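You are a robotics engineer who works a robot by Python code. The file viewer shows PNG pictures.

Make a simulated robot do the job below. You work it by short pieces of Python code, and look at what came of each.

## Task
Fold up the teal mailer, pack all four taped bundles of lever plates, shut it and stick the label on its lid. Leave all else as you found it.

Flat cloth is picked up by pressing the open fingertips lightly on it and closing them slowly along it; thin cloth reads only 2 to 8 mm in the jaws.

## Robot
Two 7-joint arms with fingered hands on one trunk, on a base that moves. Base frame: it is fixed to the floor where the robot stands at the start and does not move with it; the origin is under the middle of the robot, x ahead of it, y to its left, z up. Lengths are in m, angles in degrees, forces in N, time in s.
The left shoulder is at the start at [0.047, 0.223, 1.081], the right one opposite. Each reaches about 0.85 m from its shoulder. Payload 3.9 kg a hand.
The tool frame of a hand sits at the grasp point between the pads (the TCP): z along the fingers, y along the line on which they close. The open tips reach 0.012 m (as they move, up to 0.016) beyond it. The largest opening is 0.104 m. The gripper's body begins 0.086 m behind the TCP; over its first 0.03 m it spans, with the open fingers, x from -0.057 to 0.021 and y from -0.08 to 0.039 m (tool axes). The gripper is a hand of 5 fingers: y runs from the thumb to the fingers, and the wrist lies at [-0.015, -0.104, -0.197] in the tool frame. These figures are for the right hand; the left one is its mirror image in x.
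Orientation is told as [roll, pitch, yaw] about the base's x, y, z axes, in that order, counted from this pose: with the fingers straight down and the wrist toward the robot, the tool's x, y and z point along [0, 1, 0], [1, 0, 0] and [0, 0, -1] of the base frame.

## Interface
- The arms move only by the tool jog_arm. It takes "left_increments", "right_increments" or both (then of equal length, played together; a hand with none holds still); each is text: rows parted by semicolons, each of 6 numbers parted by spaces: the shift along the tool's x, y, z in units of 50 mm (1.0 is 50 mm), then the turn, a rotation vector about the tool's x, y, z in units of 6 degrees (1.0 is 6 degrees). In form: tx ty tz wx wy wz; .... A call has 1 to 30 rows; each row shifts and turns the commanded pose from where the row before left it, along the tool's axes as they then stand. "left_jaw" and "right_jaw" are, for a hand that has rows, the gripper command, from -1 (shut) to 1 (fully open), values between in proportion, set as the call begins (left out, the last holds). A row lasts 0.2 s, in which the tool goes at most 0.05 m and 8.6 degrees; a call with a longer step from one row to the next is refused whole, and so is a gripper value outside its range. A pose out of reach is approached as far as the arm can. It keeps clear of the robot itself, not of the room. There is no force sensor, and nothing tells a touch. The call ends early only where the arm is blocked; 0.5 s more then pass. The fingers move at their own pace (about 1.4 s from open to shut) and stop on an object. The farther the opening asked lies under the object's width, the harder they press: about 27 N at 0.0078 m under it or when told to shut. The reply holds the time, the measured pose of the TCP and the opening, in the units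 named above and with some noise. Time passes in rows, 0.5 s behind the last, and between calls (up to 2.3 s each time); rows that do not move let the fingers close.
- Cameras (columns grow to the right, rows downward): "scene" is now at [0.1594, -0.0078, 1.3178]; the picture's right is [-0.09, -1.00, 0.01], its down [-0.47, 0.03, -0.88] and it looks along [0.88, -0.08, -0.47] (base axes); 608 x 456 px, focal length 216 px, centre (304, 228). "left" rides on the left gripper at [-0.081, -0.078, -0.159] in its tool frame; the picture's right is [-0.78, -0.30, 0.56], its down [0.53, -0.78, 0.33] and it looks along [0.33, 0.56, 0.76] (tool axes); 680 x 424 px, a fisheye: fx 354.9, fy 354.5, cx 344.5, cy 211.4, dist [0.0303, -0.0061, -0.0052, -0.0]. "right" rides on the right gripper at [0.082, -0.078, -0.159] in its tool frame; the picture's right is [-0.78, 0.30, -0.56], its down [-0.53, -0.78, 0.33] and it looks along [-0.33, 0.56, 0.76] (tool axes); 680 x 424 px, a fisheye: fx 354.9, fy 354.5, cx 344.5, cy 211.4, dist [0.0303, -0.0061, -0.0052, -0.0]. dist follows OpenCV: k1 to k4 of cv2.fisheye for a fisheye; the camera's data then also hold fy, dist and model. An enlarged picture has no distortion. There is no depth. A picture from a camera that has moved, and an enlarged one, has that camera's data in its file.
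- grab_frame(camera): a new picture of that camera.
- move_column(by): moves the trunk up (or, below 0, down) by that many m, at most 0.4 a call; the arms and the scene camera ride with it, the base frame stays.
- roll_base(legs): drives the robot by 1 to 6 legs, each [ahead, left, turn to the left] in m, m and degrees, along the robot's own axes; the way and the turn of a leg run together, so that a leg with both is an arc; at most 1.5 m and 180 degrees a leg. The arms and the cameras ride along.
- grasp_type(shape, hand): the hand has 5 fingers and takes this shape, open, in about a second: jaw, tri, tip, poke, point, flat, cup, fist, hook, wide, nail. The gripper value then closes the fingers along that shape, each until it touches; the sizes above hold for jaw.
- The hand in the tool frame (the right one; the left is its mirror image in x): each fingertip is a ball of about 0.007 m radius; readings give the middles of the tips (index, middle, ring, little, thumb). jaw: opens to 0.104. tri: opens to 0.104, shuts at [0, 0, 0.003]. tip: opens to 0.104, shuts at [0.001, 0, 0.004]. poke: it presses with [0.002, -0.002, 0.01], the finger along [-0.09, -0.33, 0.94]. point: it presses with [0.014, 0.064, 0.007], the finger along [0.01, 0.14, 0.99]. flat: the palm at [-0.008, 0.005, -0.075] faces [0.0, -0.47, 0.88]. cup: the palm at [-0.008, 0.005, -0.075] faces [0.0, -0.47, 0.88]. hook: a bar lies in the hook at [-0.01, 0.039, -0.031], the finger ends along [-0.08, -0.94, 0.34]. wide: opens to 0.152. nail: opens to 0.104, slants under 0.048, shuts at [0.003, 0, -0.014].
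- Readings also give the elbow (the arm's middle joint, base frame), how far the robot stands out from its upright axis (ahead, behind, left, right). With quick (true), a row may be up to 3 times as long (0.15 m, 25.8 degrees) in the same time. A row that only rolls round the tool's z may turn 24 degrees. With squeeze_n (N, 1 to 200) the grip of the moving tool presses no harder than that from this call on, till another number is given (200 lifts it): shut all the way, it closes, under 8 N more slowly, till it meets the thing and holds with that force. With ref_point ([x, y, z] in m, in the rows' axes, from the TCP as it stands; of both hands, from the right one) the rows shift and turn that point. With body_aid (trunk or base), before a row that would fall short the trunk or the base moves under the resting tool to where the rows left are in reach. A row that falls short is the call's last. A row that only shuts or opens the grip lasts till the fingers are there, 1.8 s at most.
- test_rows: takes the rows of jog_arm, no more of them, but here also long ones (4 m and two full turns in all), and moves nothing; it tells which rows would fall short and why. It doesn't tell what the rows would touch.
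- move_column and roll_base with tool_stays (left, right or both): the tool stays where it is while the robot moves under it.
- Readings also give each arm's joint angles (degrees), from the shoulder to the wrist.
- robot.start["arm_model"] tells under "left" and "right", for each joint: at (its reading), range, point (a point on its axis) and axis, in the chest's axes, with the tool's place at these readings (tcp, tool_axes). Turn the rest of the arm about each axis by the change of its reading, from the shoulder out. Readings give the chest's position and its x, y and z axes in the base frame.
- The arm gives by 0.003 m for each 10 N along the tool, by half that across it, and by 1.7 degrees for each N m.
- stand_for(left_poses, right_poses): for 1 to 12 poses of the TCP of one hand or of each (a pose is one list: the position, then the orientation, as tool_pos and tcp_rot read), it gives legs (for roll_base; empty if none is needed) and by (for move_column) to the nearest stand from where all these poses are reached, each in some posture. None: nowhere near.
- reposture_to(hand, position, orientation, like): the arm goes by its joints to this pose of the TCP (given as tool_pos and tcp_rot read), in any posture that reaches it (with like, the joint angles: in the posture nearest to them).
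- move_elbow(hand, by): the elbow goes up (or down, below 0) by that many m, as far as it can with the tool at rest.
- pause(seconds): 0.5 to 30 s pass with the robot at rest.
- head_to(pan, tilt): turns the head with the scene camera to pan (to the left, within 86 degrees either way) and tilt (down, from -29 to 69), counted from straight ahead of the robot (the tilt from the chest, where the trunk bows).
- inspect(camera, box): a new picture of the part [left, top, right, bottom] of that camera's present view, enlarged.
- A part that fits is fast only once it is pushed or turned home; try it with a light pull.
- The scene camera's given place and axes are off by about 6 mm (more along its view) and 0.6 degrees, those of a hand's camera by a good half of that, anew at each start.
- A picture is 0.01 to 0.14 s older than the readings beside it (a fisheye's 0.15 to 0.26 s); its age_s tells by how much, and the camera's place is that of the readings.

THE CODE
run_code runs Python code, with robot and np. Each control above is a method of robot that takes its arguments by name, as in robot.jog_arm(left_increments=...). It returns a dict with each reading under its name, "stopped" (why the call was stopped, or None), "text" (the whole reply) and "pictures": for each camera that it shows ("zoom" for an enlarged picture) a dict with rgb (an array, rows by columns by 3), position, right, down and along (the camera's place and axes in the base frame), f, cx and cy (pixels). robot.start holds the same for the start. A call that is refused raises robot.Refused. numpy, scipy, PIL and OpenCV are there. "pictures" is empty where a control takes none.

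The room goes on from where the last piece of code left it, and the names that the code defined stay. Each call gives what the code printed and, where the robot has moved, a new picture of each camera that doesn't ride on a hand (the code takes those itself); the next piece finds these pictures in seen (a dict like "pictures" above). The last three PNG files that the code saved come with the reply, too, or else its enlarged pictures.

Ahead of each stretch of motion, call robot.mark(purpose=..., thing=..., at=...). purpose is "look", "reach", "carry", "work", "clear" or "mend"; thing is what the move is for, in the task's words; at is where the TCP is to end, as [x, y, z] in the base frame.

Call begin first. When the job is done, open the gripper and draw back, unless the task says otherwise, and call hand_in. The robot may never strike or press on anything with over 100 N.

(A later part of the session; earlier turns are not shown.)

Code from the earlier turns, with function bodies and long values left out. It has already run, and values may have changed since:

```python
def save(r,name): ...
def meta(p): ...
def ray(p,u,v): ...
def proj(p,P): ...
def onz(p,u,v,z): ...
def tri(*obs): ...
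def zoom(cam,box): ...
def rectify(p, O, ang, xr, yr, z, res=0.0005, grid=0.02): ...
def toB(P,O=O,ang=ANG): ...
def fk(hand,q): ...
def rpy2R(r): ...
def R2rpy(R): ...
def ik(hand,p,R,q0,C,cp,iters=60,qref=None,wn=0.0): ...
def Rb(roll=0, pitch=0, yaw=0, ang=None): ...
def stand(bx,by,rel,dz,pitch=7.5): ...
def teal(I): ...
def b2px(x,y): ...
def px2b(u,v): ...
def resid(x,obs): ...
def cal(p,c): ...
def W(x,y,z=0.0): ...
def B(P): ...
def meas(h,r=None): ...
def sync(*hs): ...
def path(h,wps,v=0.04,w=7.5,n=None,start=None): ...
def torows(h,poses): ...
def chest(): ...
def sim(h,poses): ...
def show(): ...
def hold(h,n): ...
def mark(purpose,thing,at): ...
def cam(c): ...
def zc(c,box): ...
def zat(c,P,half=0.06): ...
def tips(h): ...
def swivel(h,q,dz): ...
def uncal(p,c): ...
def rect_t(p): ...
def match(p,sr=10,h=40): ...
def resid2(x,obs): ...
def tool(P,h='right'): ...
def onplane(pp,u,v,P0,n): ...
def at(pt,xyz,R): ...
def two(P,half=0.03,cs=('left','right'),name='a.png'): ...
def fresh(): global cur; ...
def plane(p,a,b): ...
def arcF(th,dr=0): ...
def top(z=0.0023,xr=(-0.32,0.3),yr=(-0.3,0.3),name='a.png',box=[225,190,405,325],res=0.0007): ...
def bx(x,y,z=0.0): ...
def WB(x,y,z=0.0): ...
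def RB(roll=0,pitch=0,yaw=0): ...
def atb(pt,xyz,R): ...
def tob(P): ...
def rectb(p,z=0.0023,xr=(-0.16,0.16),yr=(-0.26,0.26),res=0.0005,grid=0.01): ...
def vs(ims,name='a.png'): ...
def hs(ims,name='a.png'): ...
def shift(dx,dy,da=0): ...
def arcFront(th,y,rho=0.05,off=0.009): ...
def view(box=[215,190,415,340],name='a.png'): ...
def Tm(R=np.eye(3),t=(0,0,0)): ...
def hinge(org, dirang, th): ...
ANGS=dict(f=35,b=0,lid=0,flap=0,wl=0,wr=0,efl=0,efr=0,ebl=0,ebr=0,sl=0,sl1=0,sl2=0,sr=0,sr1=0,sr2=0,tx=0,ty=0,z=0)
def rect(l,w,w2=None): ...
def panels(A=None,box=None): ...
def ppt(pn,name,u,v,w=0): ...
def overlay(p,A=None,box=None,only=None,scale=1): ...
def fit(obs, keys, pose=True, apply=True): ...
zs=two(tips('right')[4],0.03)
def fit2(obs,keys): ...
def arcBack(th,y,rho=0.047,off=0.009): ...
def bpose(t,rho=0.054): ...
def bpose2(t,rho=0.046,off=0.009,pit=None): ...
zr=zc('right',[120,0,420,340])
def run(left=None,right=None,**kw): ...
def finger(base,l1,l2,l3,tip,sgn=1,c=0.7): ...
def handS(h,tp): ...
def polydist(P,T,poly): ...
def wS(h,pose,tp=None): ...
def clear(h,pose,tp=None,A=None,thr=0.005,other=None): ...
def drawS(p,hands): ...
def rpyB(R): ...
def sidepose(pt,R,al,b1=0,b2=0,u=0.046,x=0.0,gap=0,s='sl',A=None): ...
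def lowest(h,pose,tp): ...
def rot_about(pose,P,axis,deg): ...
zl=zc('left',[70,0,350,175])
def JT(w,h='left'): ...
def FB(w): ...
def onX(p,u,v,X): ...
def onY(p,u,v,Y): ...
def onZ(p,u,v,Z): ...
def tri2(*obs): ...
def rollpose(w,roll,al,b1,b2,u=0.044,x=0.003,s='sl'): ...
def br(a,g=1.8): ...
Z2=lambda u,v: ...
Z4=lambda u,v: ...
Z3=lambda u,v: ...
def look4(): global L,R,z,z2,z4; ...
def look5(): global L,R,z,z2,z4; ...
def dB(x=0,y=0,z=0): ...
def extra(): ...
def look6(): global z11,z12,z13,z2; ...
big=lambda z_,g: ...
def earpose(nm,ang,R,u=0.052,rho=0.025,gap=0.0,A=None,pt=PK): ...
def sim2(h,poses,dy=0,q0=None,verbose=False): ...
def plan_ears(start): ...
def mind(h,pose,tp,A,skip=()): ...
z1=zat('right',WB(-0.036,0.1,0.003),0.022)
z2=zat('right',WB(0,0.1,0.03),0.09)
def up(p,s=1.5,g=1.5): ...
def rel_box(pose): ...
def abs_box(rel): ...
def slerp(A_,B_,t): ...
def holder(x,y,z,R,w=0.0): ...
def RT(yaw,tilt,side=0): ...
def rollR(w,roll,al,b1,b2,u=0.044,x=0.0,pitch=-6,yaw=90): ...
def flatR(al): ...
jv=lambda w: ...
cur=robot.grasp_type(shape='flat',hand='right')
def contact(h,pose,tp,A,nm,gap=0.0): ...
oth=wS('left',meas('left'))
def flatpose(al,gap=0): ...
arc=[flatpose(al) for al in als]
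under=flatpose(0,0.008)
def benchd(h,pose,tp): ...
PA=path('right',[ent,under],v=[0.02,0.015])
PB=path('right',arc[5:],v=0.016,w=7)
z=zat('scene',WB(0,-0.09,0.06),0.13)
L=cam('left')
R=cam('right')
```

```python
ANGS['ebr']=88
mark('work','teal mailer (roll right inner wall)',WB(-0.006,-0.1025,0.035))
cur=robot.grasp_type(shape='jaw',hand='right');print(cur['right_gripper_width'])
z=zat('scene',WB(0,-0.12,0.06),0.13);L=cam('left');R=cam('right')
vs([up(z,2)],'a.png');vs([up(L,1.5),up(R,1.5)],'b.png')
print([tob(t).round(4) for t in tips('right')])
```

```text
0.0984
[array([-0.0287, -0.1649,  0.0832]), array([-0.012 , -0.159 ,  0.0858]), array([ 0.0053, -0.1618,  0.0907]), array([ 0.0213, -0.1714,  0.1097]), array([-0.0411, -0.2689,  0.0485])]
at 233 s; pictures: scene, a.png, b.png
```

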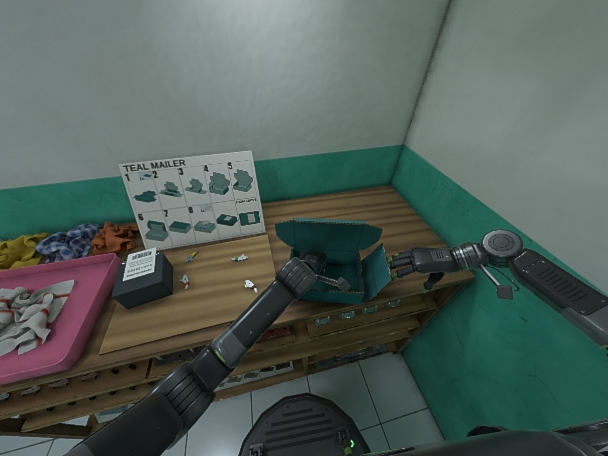

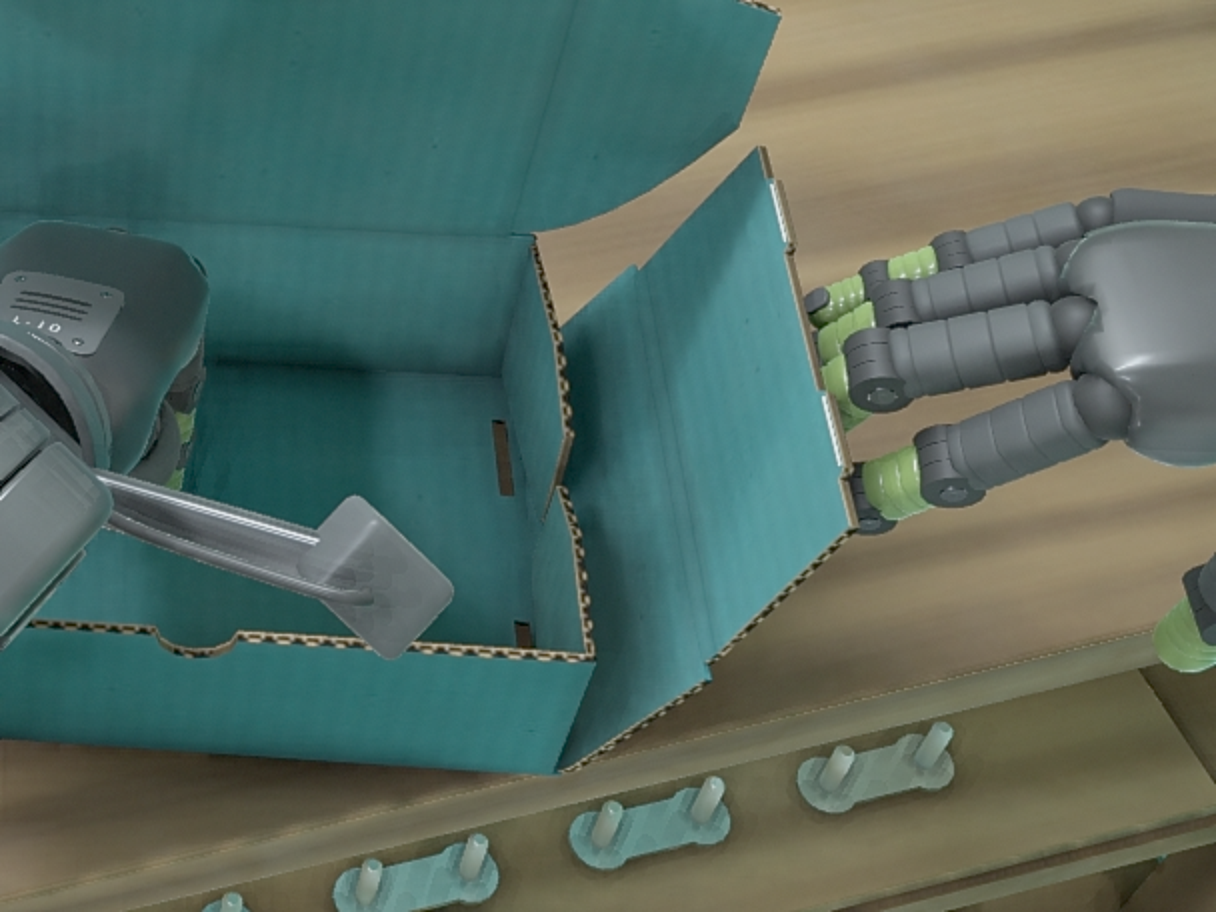

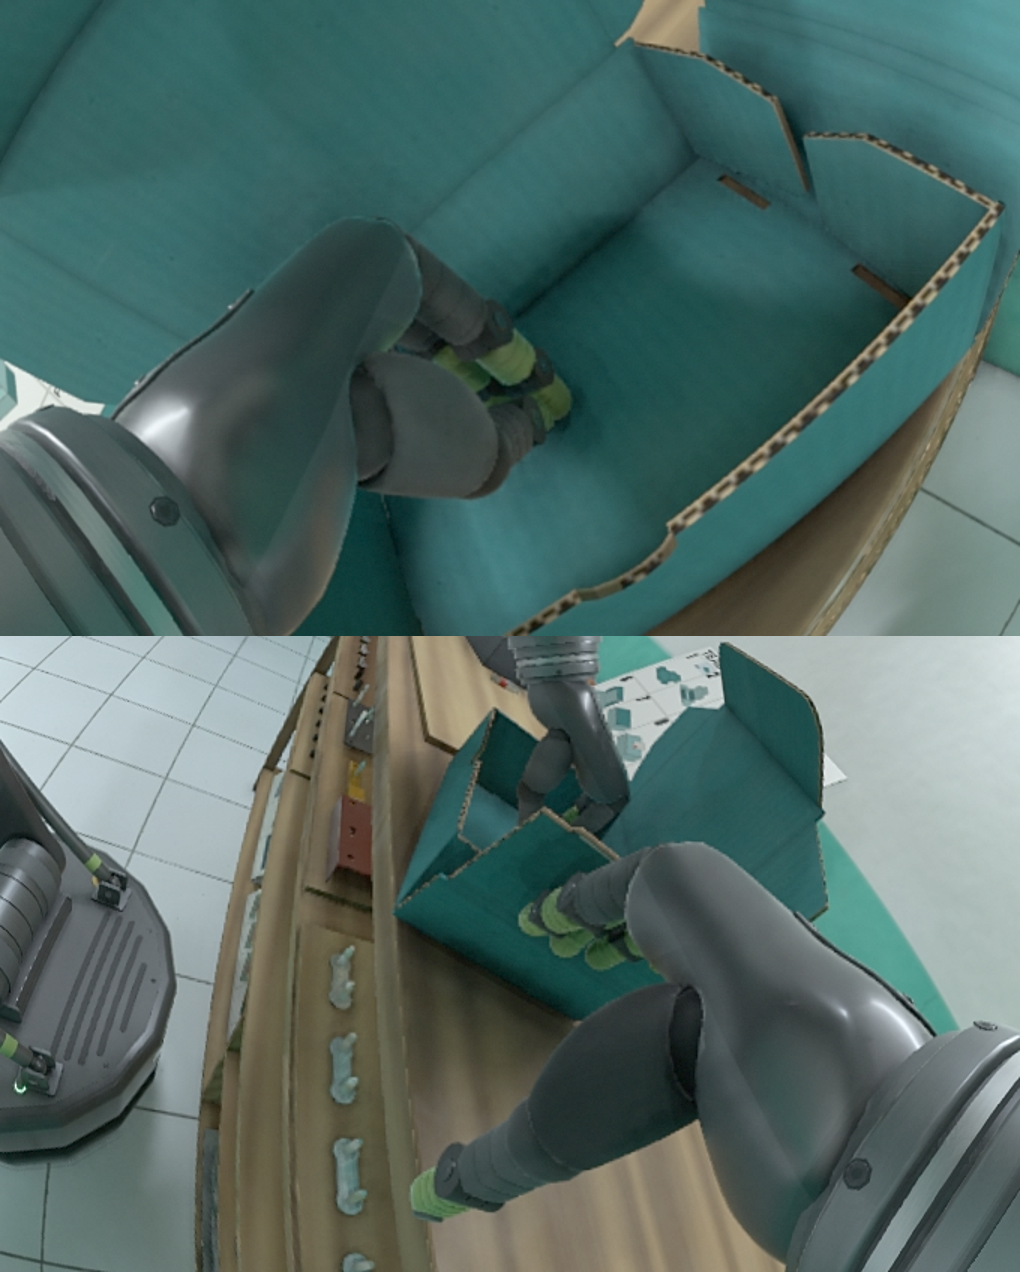

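```python
ANGS.update(b=87,lid=4,ebr=86)
def contactF(pose,w,A,gap=0.0):
    pn=panels({**ANGS,**A});T,poly=pn['sr2'];n=T[:3,2];p=pose[0].copy()
    for k in range(6):
        P,r,N=wS('right',(p,pose[1]),JT(w,'right'));m=np.array([x[0] in 'imrl' for x in N])
        d=(polydist(P,T,poly)-r)[m];p=p+n*(d.min()-gap)*(0.8 if k else 1)
    return (p,pose[1])
def rollC(w,roll,al,b1,b2,u=0.044,x=-0.004,pitch=-3,yaw=89):
    p=sidepose(FB(w),RB(roll,pitch,yaw),al,b1,b2,u=u,x=x,s='sr',gap=0.008);return contactF(p,w,{'sr':al,'sr1':b1,'sr2':b2})
seq=[(0.058,20,62,2,2,0.036),(0.058,21,78,5,5,0.042),(0.058,21,86,13,13,0.045),(0.058,20,88,29,29,0.045),(0.058,18,89,45,45,0.044)]
wp=[]
for w,ro,al,b1,b2,u_e in seq:
    p=rollC(w,ro,al,b1,b2,u=u_e);wp.append(p);print(al+b1+b2,tob(p[0]).round(3),clear('right',p,JT(w,'right'),A={'sr':al,'sr1':b1,'sr2':b2},thr=0.01,other=oth))
PB=path('right',wp,v=[0.009,0.014,0.014,0.012,0.01]);sim2('right',PB)
run(right=PB,right_jaw=jv(0.058))
ANGS.update(sr=89,sr1=45,sr2=45)
z=zat('scene',WB(0,-0.08,0.06),0.11);L=cam('left');R=cam('right')
vs([overlay(z,scale=2)],'a.png');vs([overlay(L,scale=1.5),overlay(R,scale=1.5)],'b.png')
print([tob(t).round(4) for t in tips('right')])
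```

```text
66 [-0.005 -0.216  0.079] ['sr2-m2 -0', 'sr2-r2 5']
88 [-0.005 -0.175  0.105] ['sr2-m2 0', 'sr2-m3 0']
112 [-0.005 -0.138  0.11 ] ['sr2-i3 0', 'sr2-m2 0']
146 [-0.005 -0.11   0.098] ['sr2-i3 -0', 'sr2-m3 1']
179 [-0.005 -0.095  0.075] ['sr2-i3 0', 'sr2-m3 1']
right n 16 end q [ 22.  54. -24. 103. 101. -62. -60.] maxerr 0.0002 q4 94.0 104.0 q6min -70.0 elbow Y min -0.233 z min 0.203
left B [-0.0681  0.1347  0.0107] err mm [ 1.3 -2.8  4.3] deg 0.7 w 0.0 q [29.5, -0.8, -51.2, 92.8, 1.5, -68.0, 32.4] elb [-0.32  0.48  0.1 ]
right B [-0.1221  0.035   0.077 ] err mm [ 0.8 -0.2  1.8] deg 0.4 w 0.0593 q [21.4, 54.6, -23.5, 102.8, 102.0, -62.3, -60.9] elb [-0.46 -0.2   0.2 ]
[array([-0.0088, -0.0575,  0.0841]), array([ 0.0084, -0.059 ,  0.0858]), array([ 0.0233, -0.0603,  0.0891]), array([ 0.038 , -0.063 ,  0.1038]), array([-0.0046, -0.1304,  0.0628])]
at 239 s; pictures: scene, a.png, b.png
```

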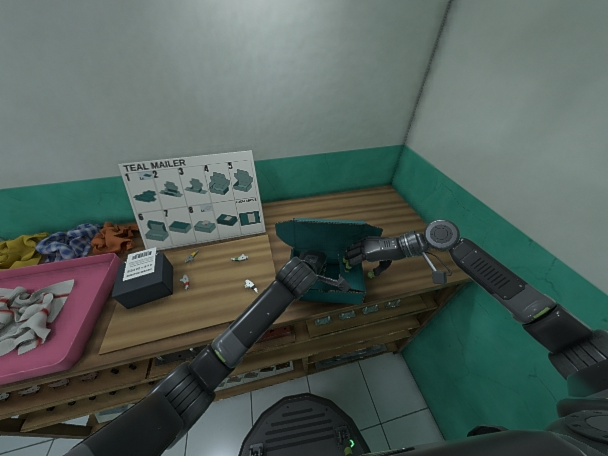

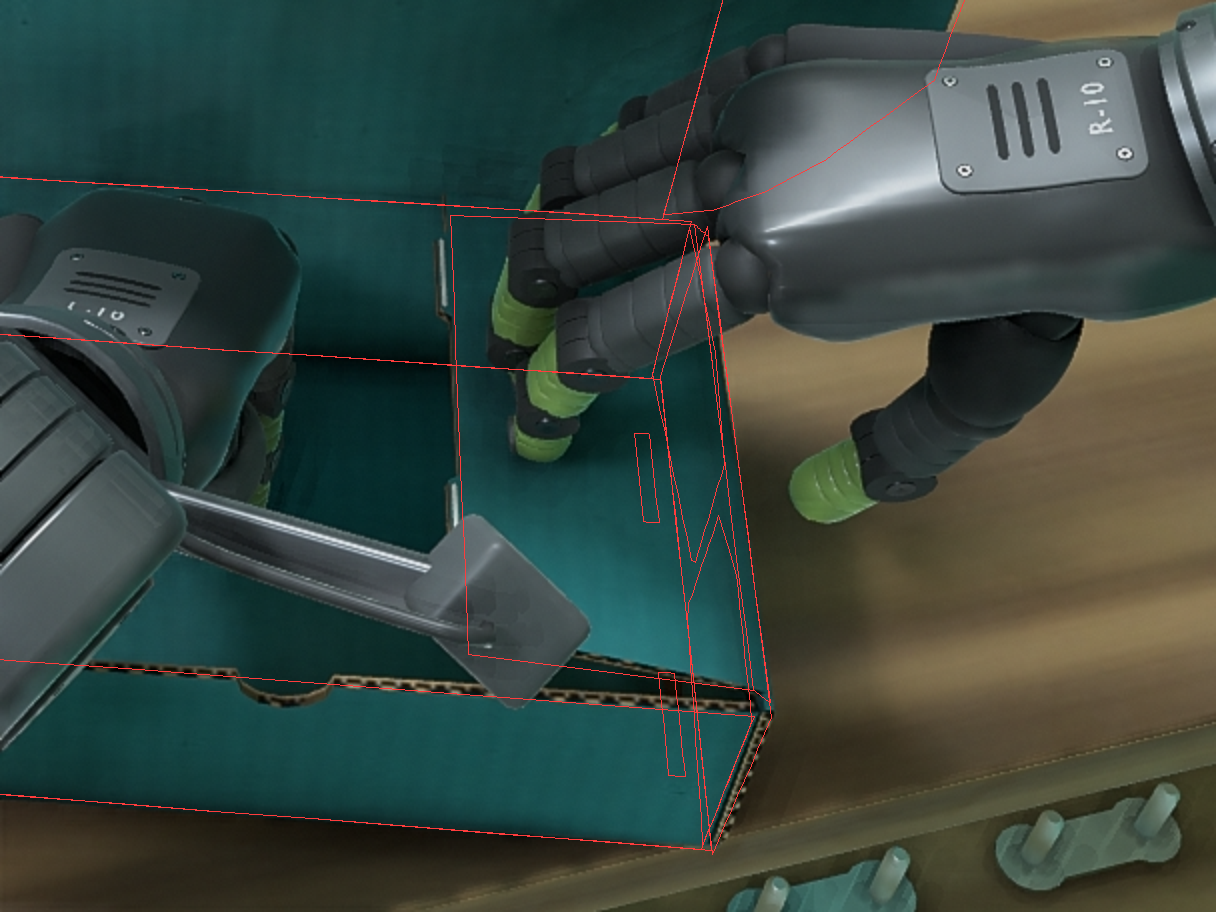

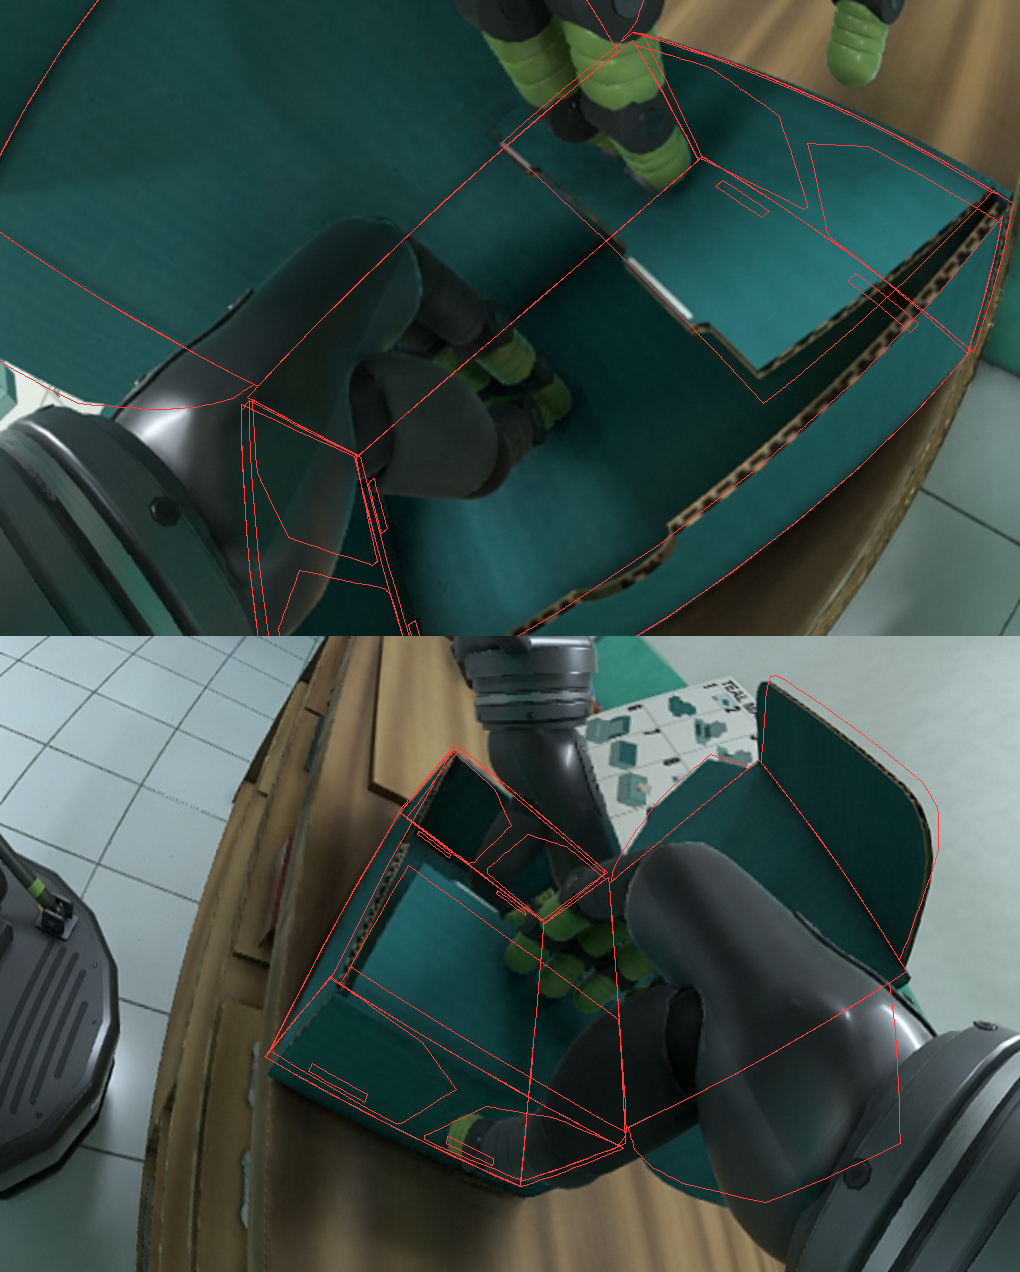

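```python
seq=[(0.050,13,89,51,53,0.044),(0.045,7,89,62,65,0.044)]
wp=[]
for w,ro,al,b1,b2,u_e in seq:
    p=rollC(w,ro,al,b1,b2,u=u_e,pitch=-2);wp.append(p);print(al+b1+b2,tob(p[0]).round(3),clear('right',p,JT(w,'right'),A={'sr':al,'sr1':b1,'sr2':b2},thr=0.01,other=oth))
PB=path('right',wp,v=0.008)
run(right=PB,right_jaw=jv(0.045))
ANGS.update(sr=89,sr1=62,sr2=65)
def lookR():
    global z,L,R,z1,z2
    z=zat('scene',WB(-0.01,-0.085,0.045),0.075);z1=zat('left',WB(-0.02,-0.09,0.035),0.06);z2=zat('right',WB(-0.06,-0.1,0.06),0.03);L=cam('left');R=cam('right')
    vs([overlay(z,scale=2,only=['sr','f','slot'])],'a.png');vs([np.hstack([br(z1['rgb'],2),br(z2['rgb'],2)])],'b.png')
    print([tob(t).round(4) for t in tips('right')])
lookR()
```

```text
193 [-0.005 -0.09   0.068] ['efr-t3 8', 'sr-t3 5', 'sr2-i3 0', 'sr2-m3 0']
216 [-0.005 -0.091  0.053] ['efr-t3 5', 'ebr-t3 9', 'sr-t3 4', 'sr2-i3 0', 'sr2-m3 0']
left B [-0.0681  0.1347  0.0107] err mm [ 1.3 -2.8  4.3] deg 0.7 w 0.0 q [29.5, -0.8, -51.2, 92.8, 1.5, -67.9, 32.5] elb [-0.32  0.48  0.1 ]
right B [-0.1212  0.0372  0.0547] err mm [ 0.1 -1.8  1.9] deg 0.2 w 0.047 q [28.2, 52.9, -31.4, 103.6, 89.8, -66.3, -51.0] elb [-0.43 -0.19  0.21]
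[array([-0.0094, -0.0617,  0.0542]), array([ 0.0078, -0.0618,  0.056 ]), array([ 0.0237, -0.0619,  0.0601]), array([ 0.038 , -0.0638,  0.0719]), array([-0.0049, -0.1251,  0.0477])]
at 243 s; pictures: scene, a.png, b.png
```

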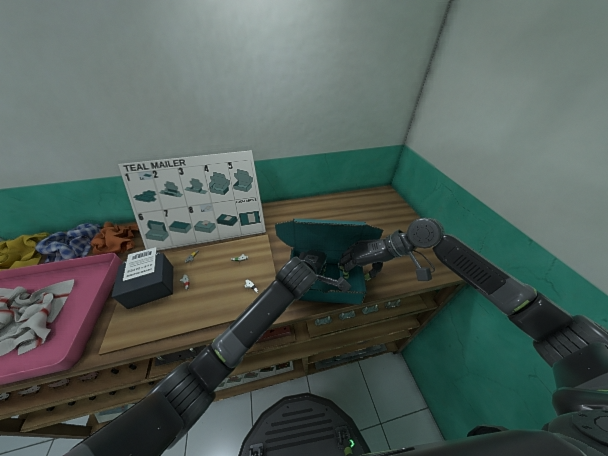

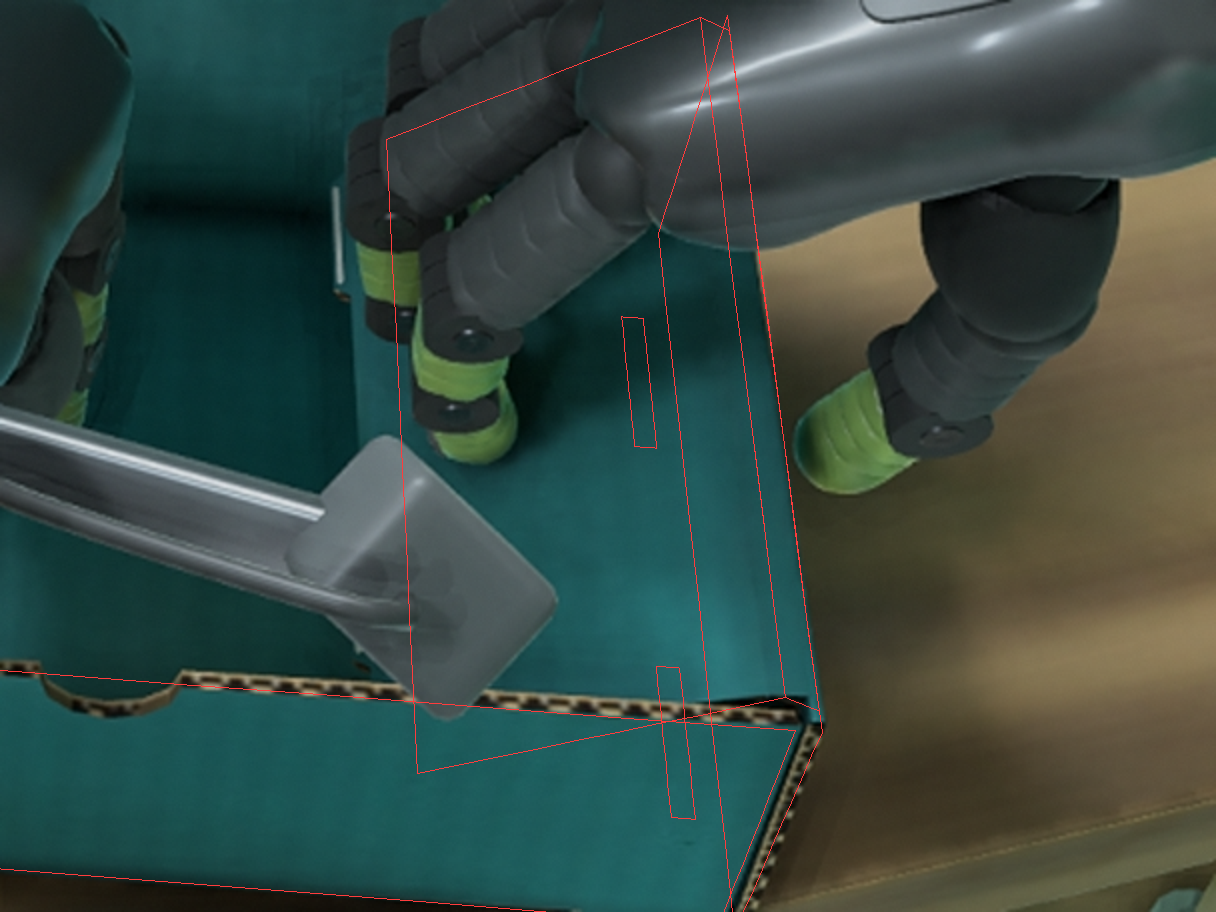

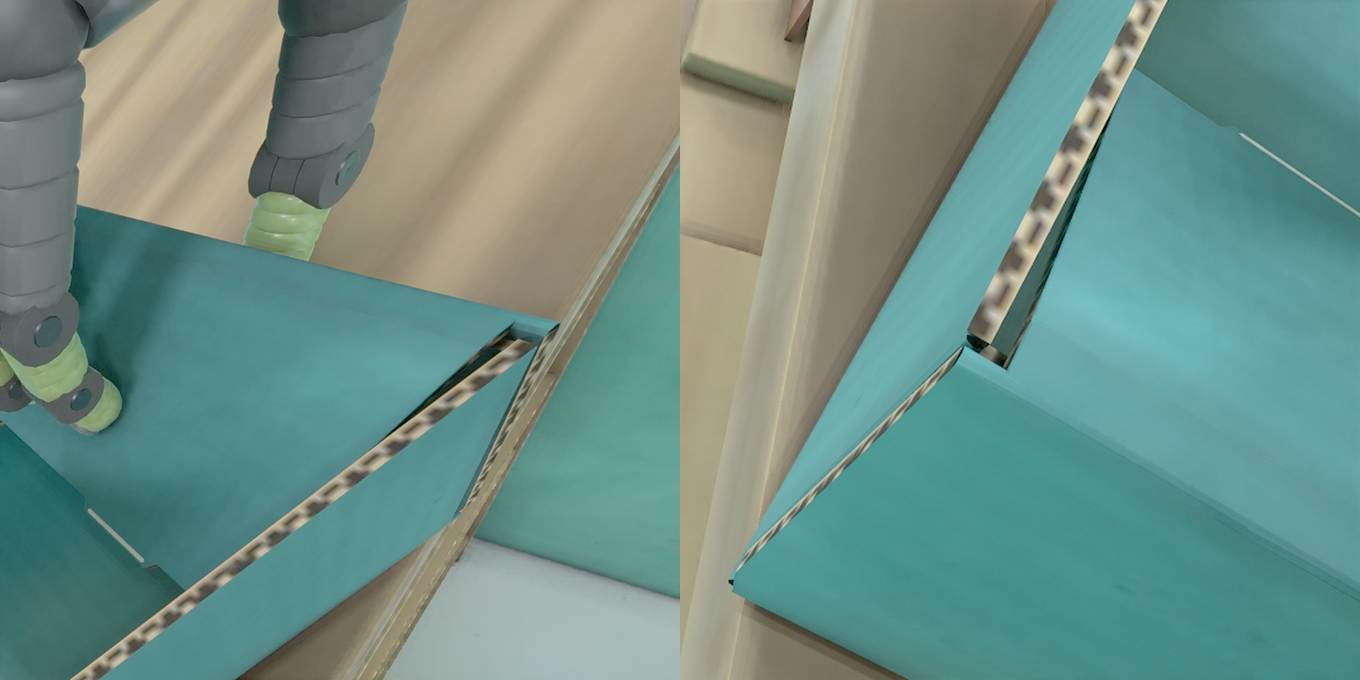

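```python
p=rollC(0.029,1,89,82,72,u=0.042,pitch=-2);print(tob(p[0]).round(4),clear('right',p,JT(0.029,'right'),A={'sr':89,'sr1':82,'sr2':72},thr=0.01,other=oth))
run(right=path('right',[p],n=4),right_jaw=jv(0.029))
ANGS.update(sr1=82,sr2=72)
lookR()
```

```text
[-0.0045 -0.096   0.0391] ['efr-t3 3', 'ebr-t3 7', 'sr-t3 2', 'sr-t2 10', 'sr2-m3 0', 'sr2-i3 0']
left B [-0.0668  0.1353  0.0118] err mm [ 2.6 -2.3  5.4] deg 0.7 w 0.0 q [29.5, -0.8, -51.2, 92.7, 1.5, -68.0, 32.5] elb [-0.32  0.48  0.1 ]
right B [-0.1231  0.034   0.039 ] err mm [-0.3 -0.4 -0.1] deg 0.2 w 0.0331 q [30.6, 52.1, -34.8, 103.4, 84.1, -68.8, -47.5] elb [-0.43 -0.19  0.21]
[array([-0.0097, -0.0749,  0.0352]), array([ 0.0064, -0.0719,  0.0369]), array([ 0.0225, -0.0761,  0.041 ]), array([ 0.039 , -0.0765,  0.0524]), array([-0.0055, -0.1162,  0.0363])]
at 247 s; pictures: scene, a.png, b.png
```

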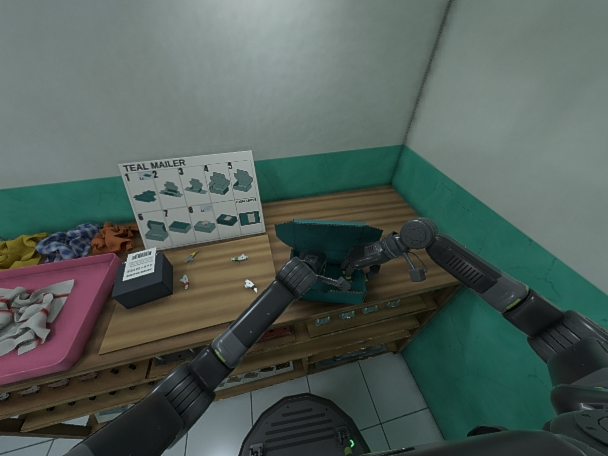

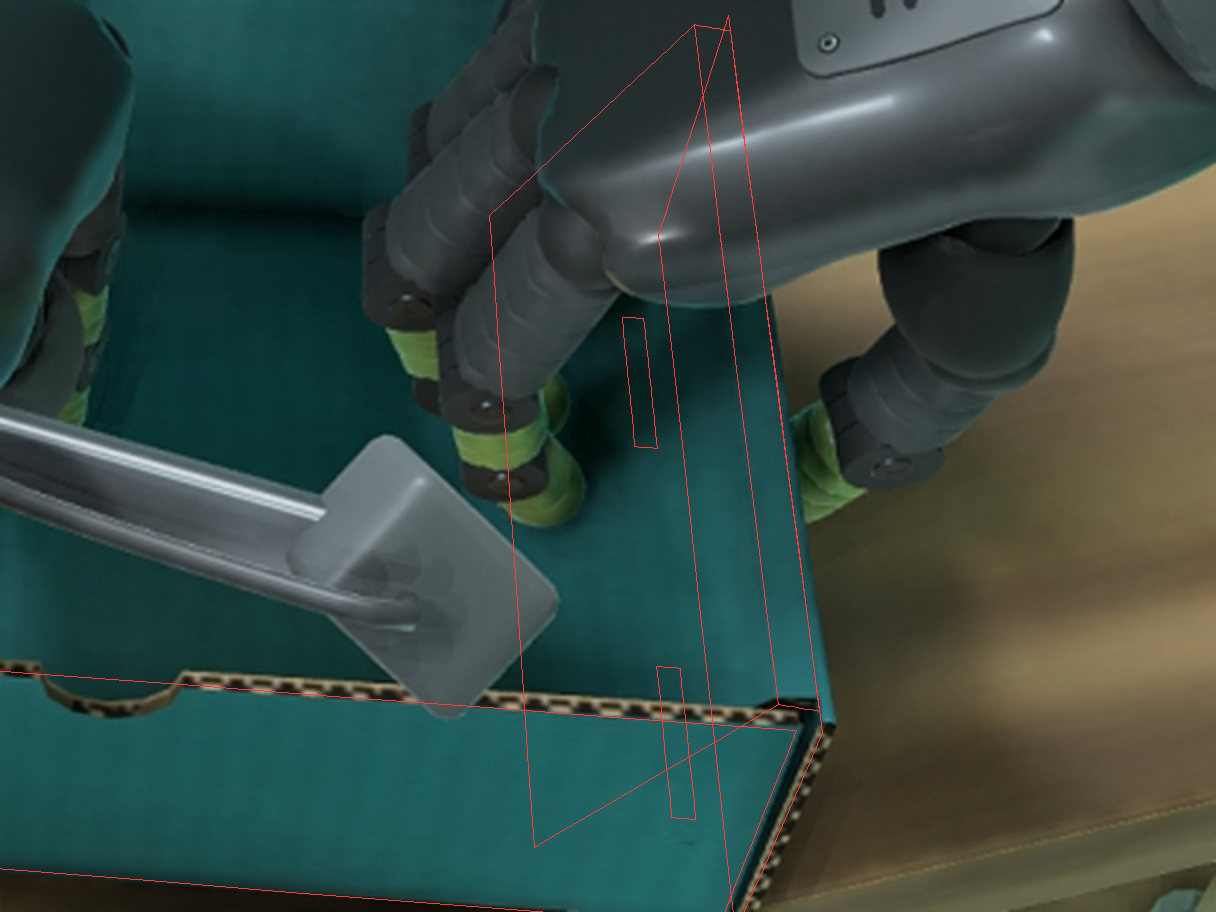

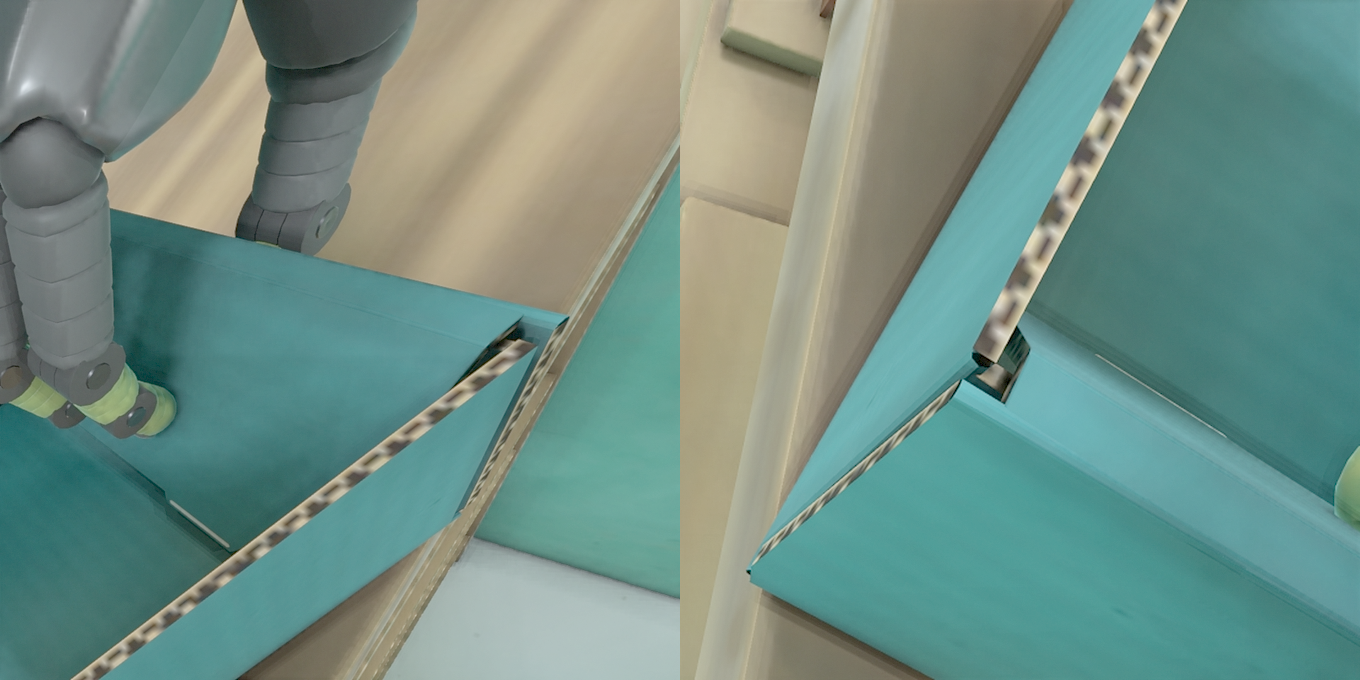

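```python
p=(WB(-0.004,-0.1025,0.0365),RB(0,-1,90))
run(right=path('right',[p],n=3)+[p]*2,right_jaw=-1,squeeze_n=200)
ANGS.update(sr1=87,sr2=93)
lookR()
z3=zat('left',WB(-0.03,-0.1,0.003),0.025);z4=zat('left',WB(0.036,-0.1,0.003),0.025);vs([np.hstack([br(z3['rgb'],2.2),br(z4['rgb'],2.2)])],'c.png')
```

```text
left B [-0.0668  0.1352  0.0118] err mm [ 2.6 -2.4  5.4] deg 0.7 w 0.0 q [29.5, -0.9, -51.2, 92.7, 1.5, -67.9, 32.5] elb [-0.32  0.48  0.1 ]
right B [-0.1229  0.0277  0.0373] err mm [ 1.4 -0.4  0.8] deg 0.4 w 0.0202 q [31.2, 52.1, -35.1, 102.1, 84.9, -70.2, -49.0] elb [-0.43 -0.19  0.21]
[array([-0.0082, -0.0855,  0.0327]), array([ 0.0085, -0.0837,  0.0342]), array([ 0.0249, -0.0835,  0.0382]), array([ 0.0394, -0.0878,  0.0502]), array([-0.0038, -0.1143,  0.0353])]
at 253 s; pictures: scene, a.png, b.png, c.png
```

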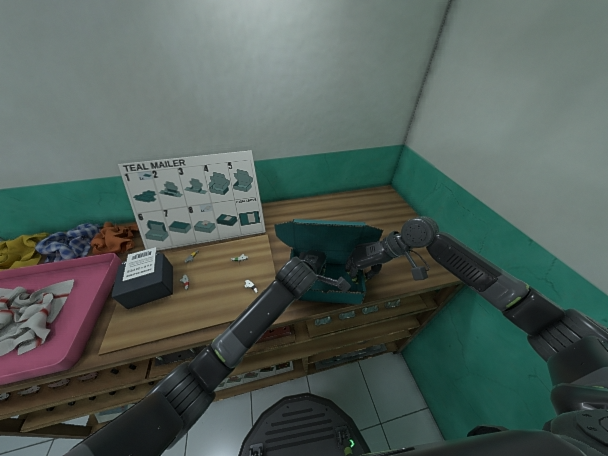

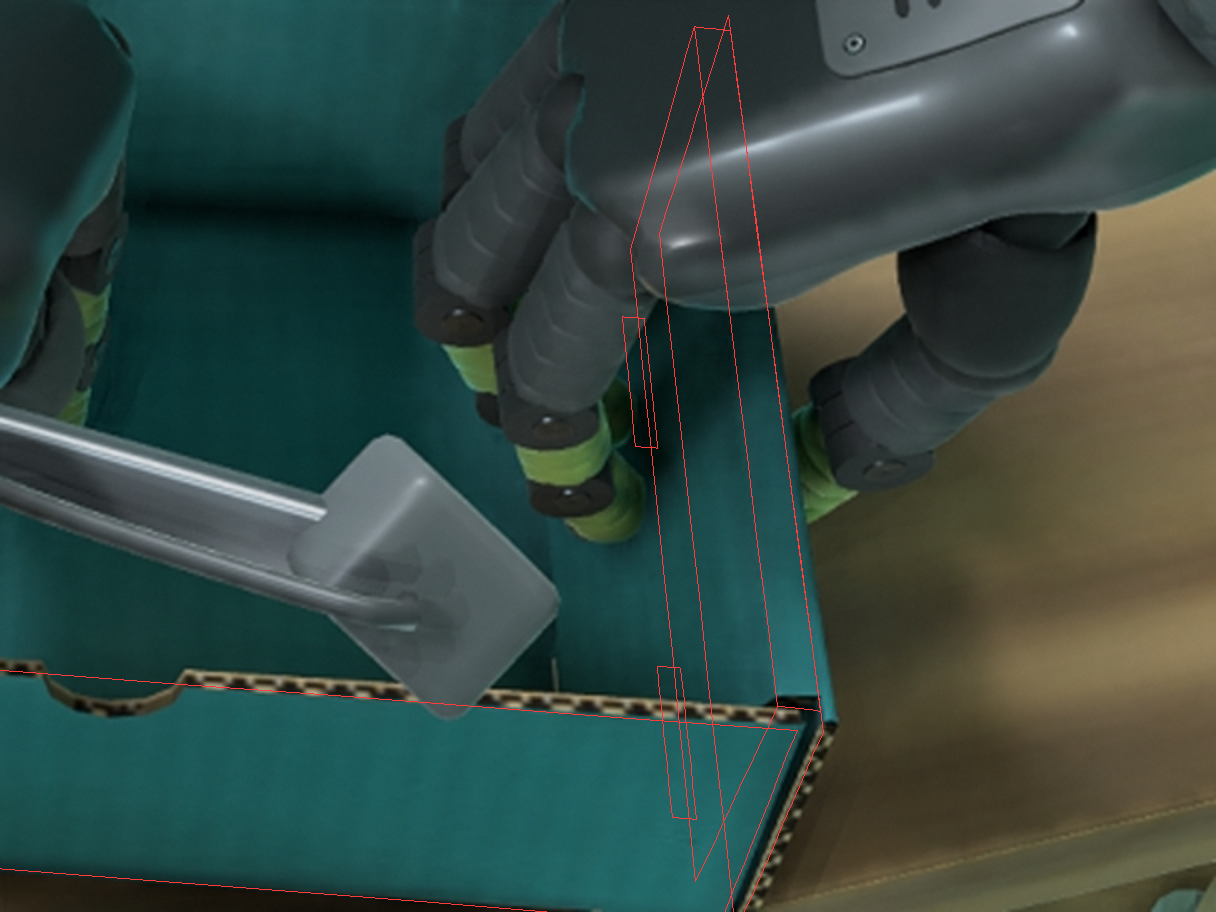

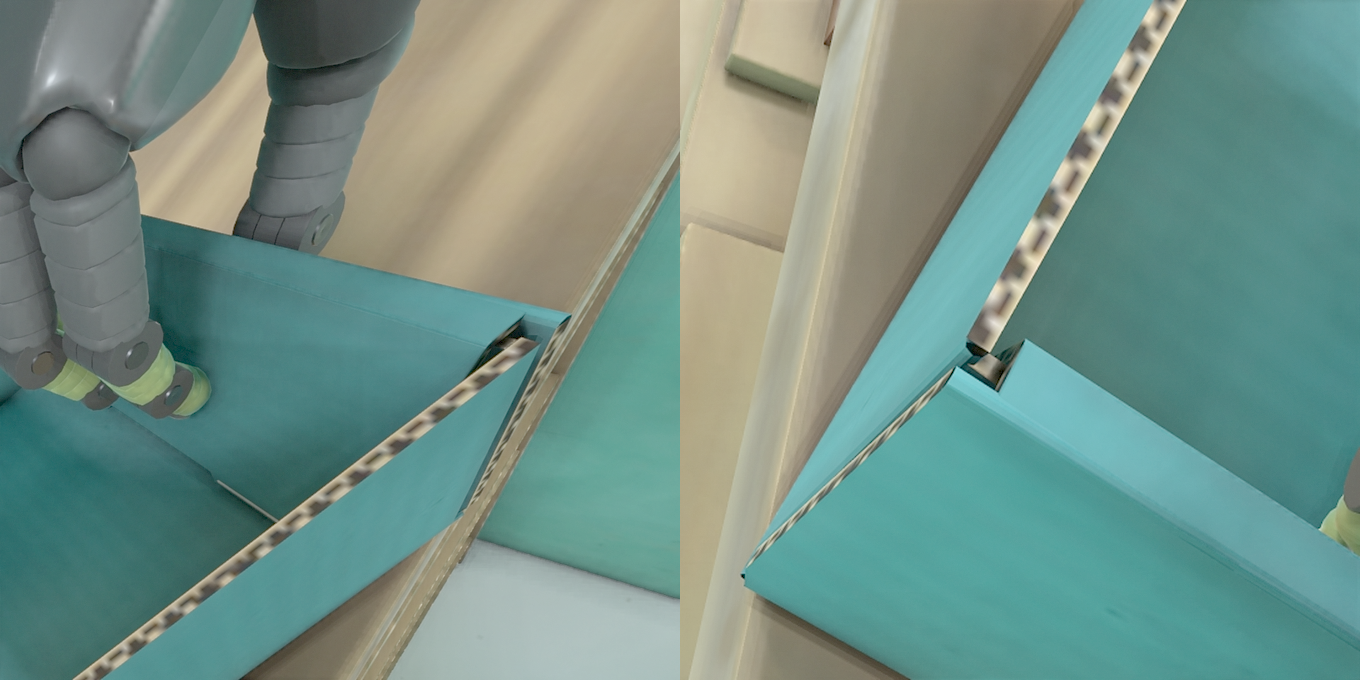

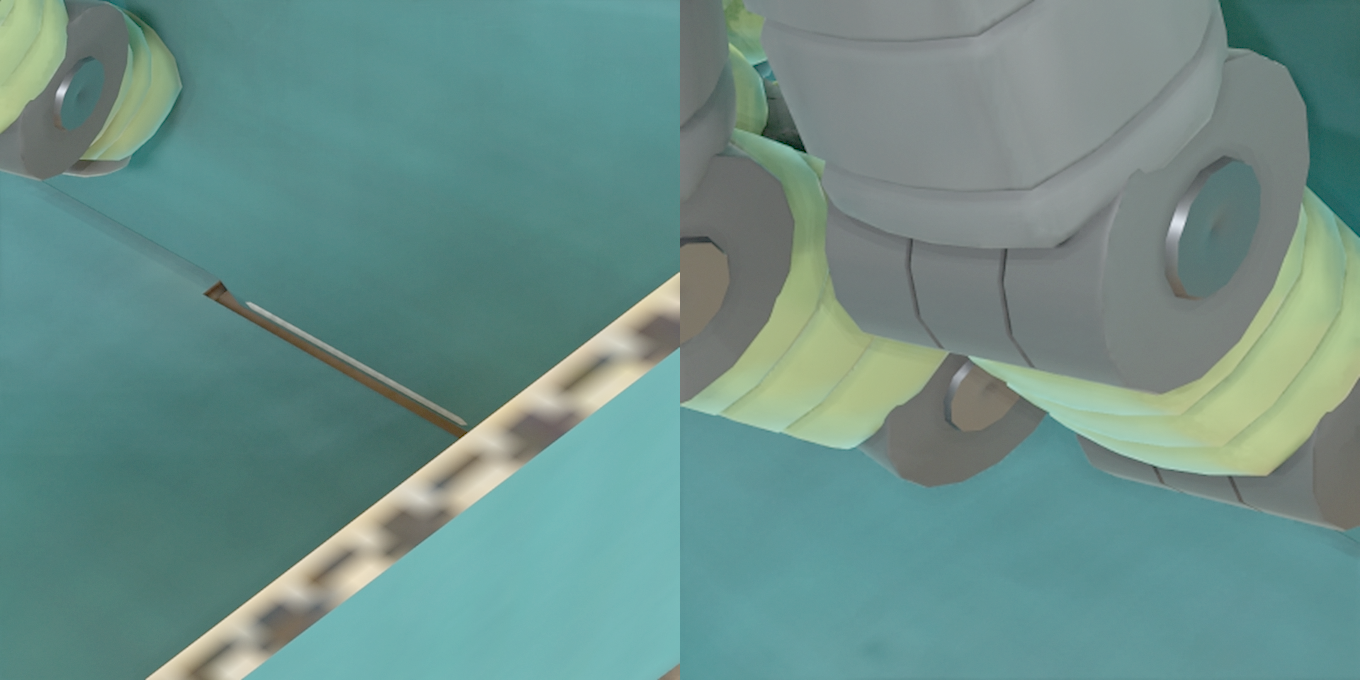

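```python
r=robot.grab_frame(camera='left');print({k:r[k] for k in r if 'width' in k or 'time' in k})
if 'right_fingertips' in r: cur=r
lookR()
z3=zat('left',WB(-0.03,-0.1,0.003),0.02);z4=zat('scene',WB(0.0,-0.1,0.02),0.05);vs([np.hstack([br(z3['rgb'],2.2)[:456*680//456],np.pad(br(z4['rgb'],2.2),((0,224),(0,0),(0,0)))])],'c.png')
```

```text
{}
[array([-0.0082, -0.0855,  0.0327]), array([ 0.0085, -0.0837,  0.0342]), array([ 0.0249, -0.0835,  0.0382]), array([ 0.0394, -0.0878,  0.0502]), array([-0.0038, -0.1143,  0.0353])]
at 257 s; pictures: a.png, b.png, c.png
```

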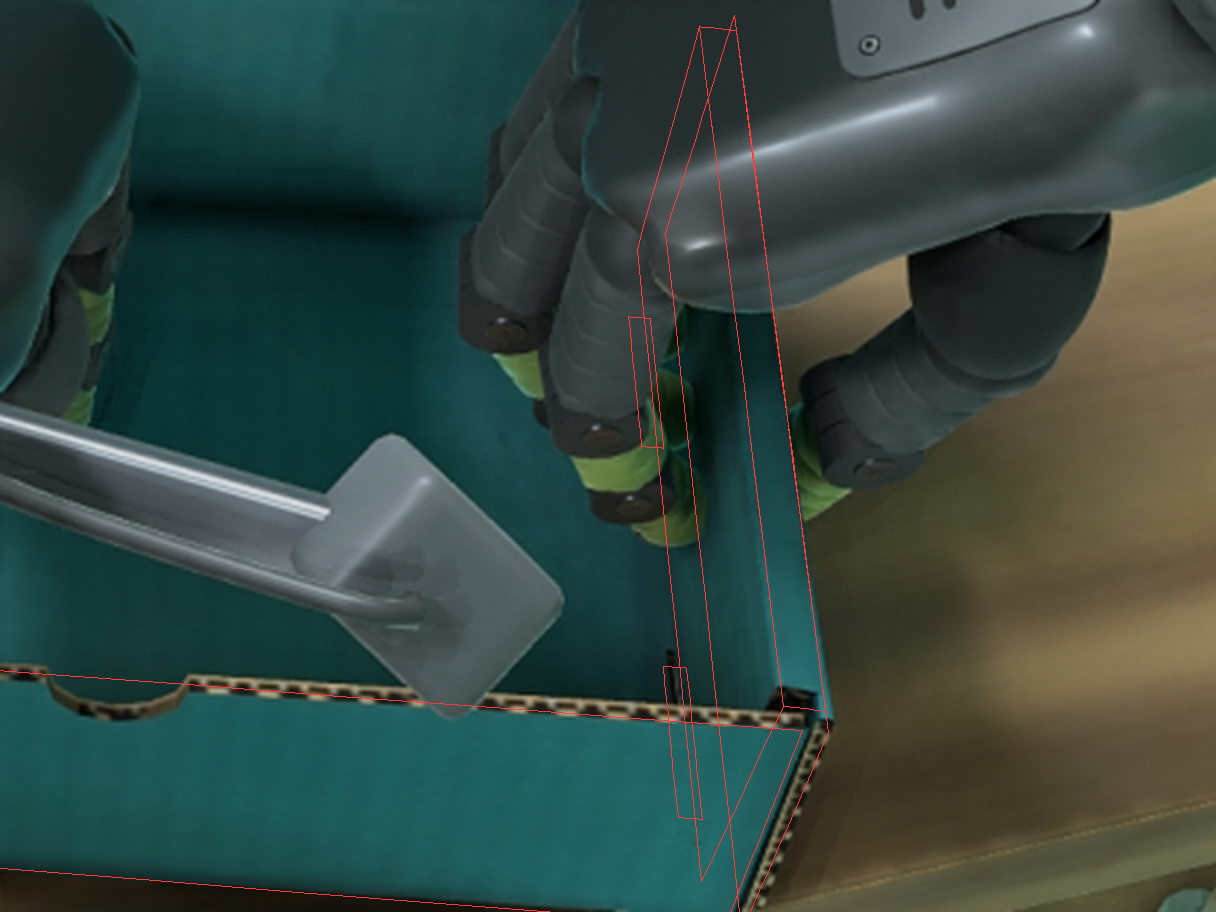

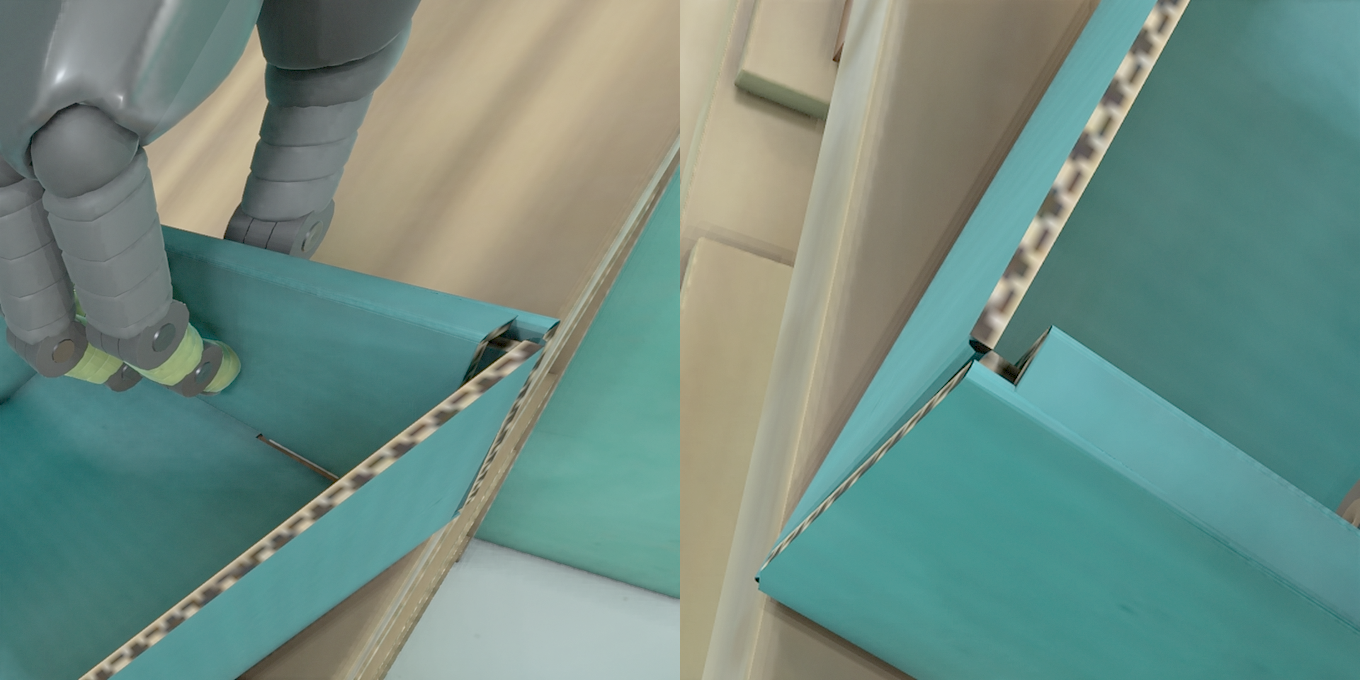

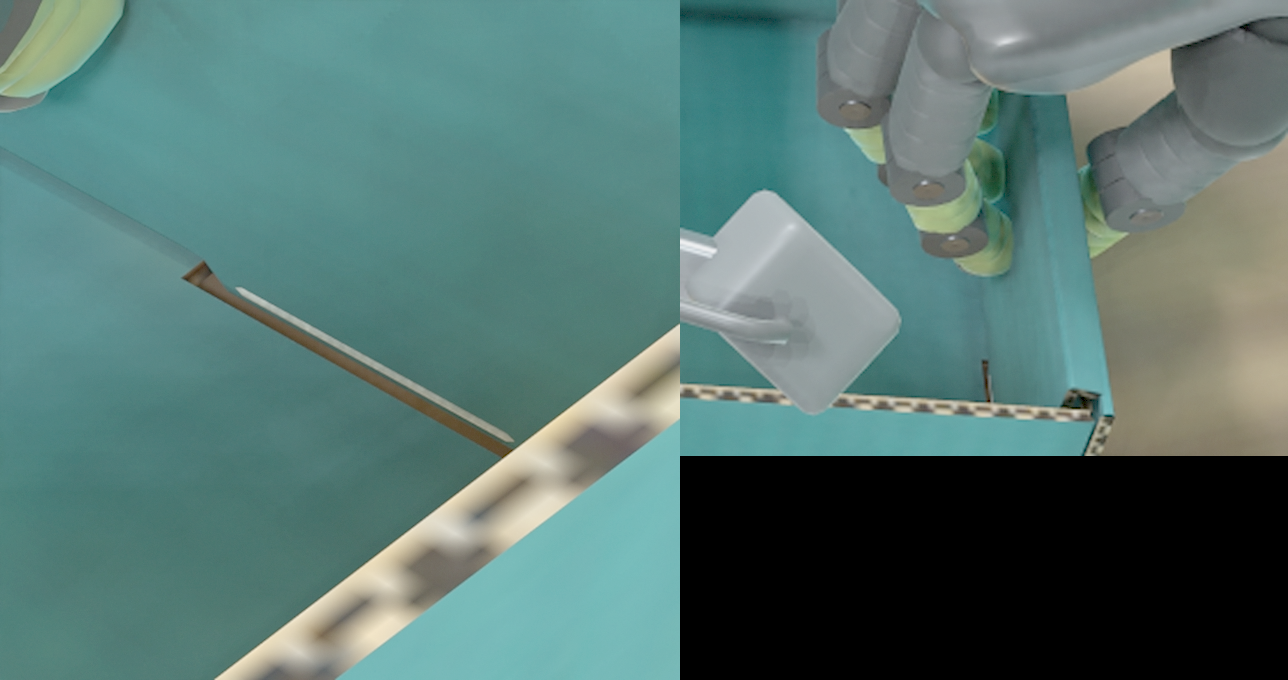

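```python
def lookT():
    global zl,zr,zs,z3
    P=WB(-0.066,-0.104,0.067)
    zl=zat('left',P,0.016);zr=zat('right',P,0.016);zs=zat('scene',P,0.03);z3=zat('left',WB(-0.028,-0.1,0.003),0.014)
    vs([np.hstack([br(zl['rgb'],2),br(zr['rgb'],2)])],'a.png');vs([np.hstack([np.pad(br(zs['rgb'],2),((0,224),(0,0),(0,0))),br(z3['rgb'],2.2)])],'b.png')
lookT()
```

```text
at 257 s; pictures: a.png, b.png
```

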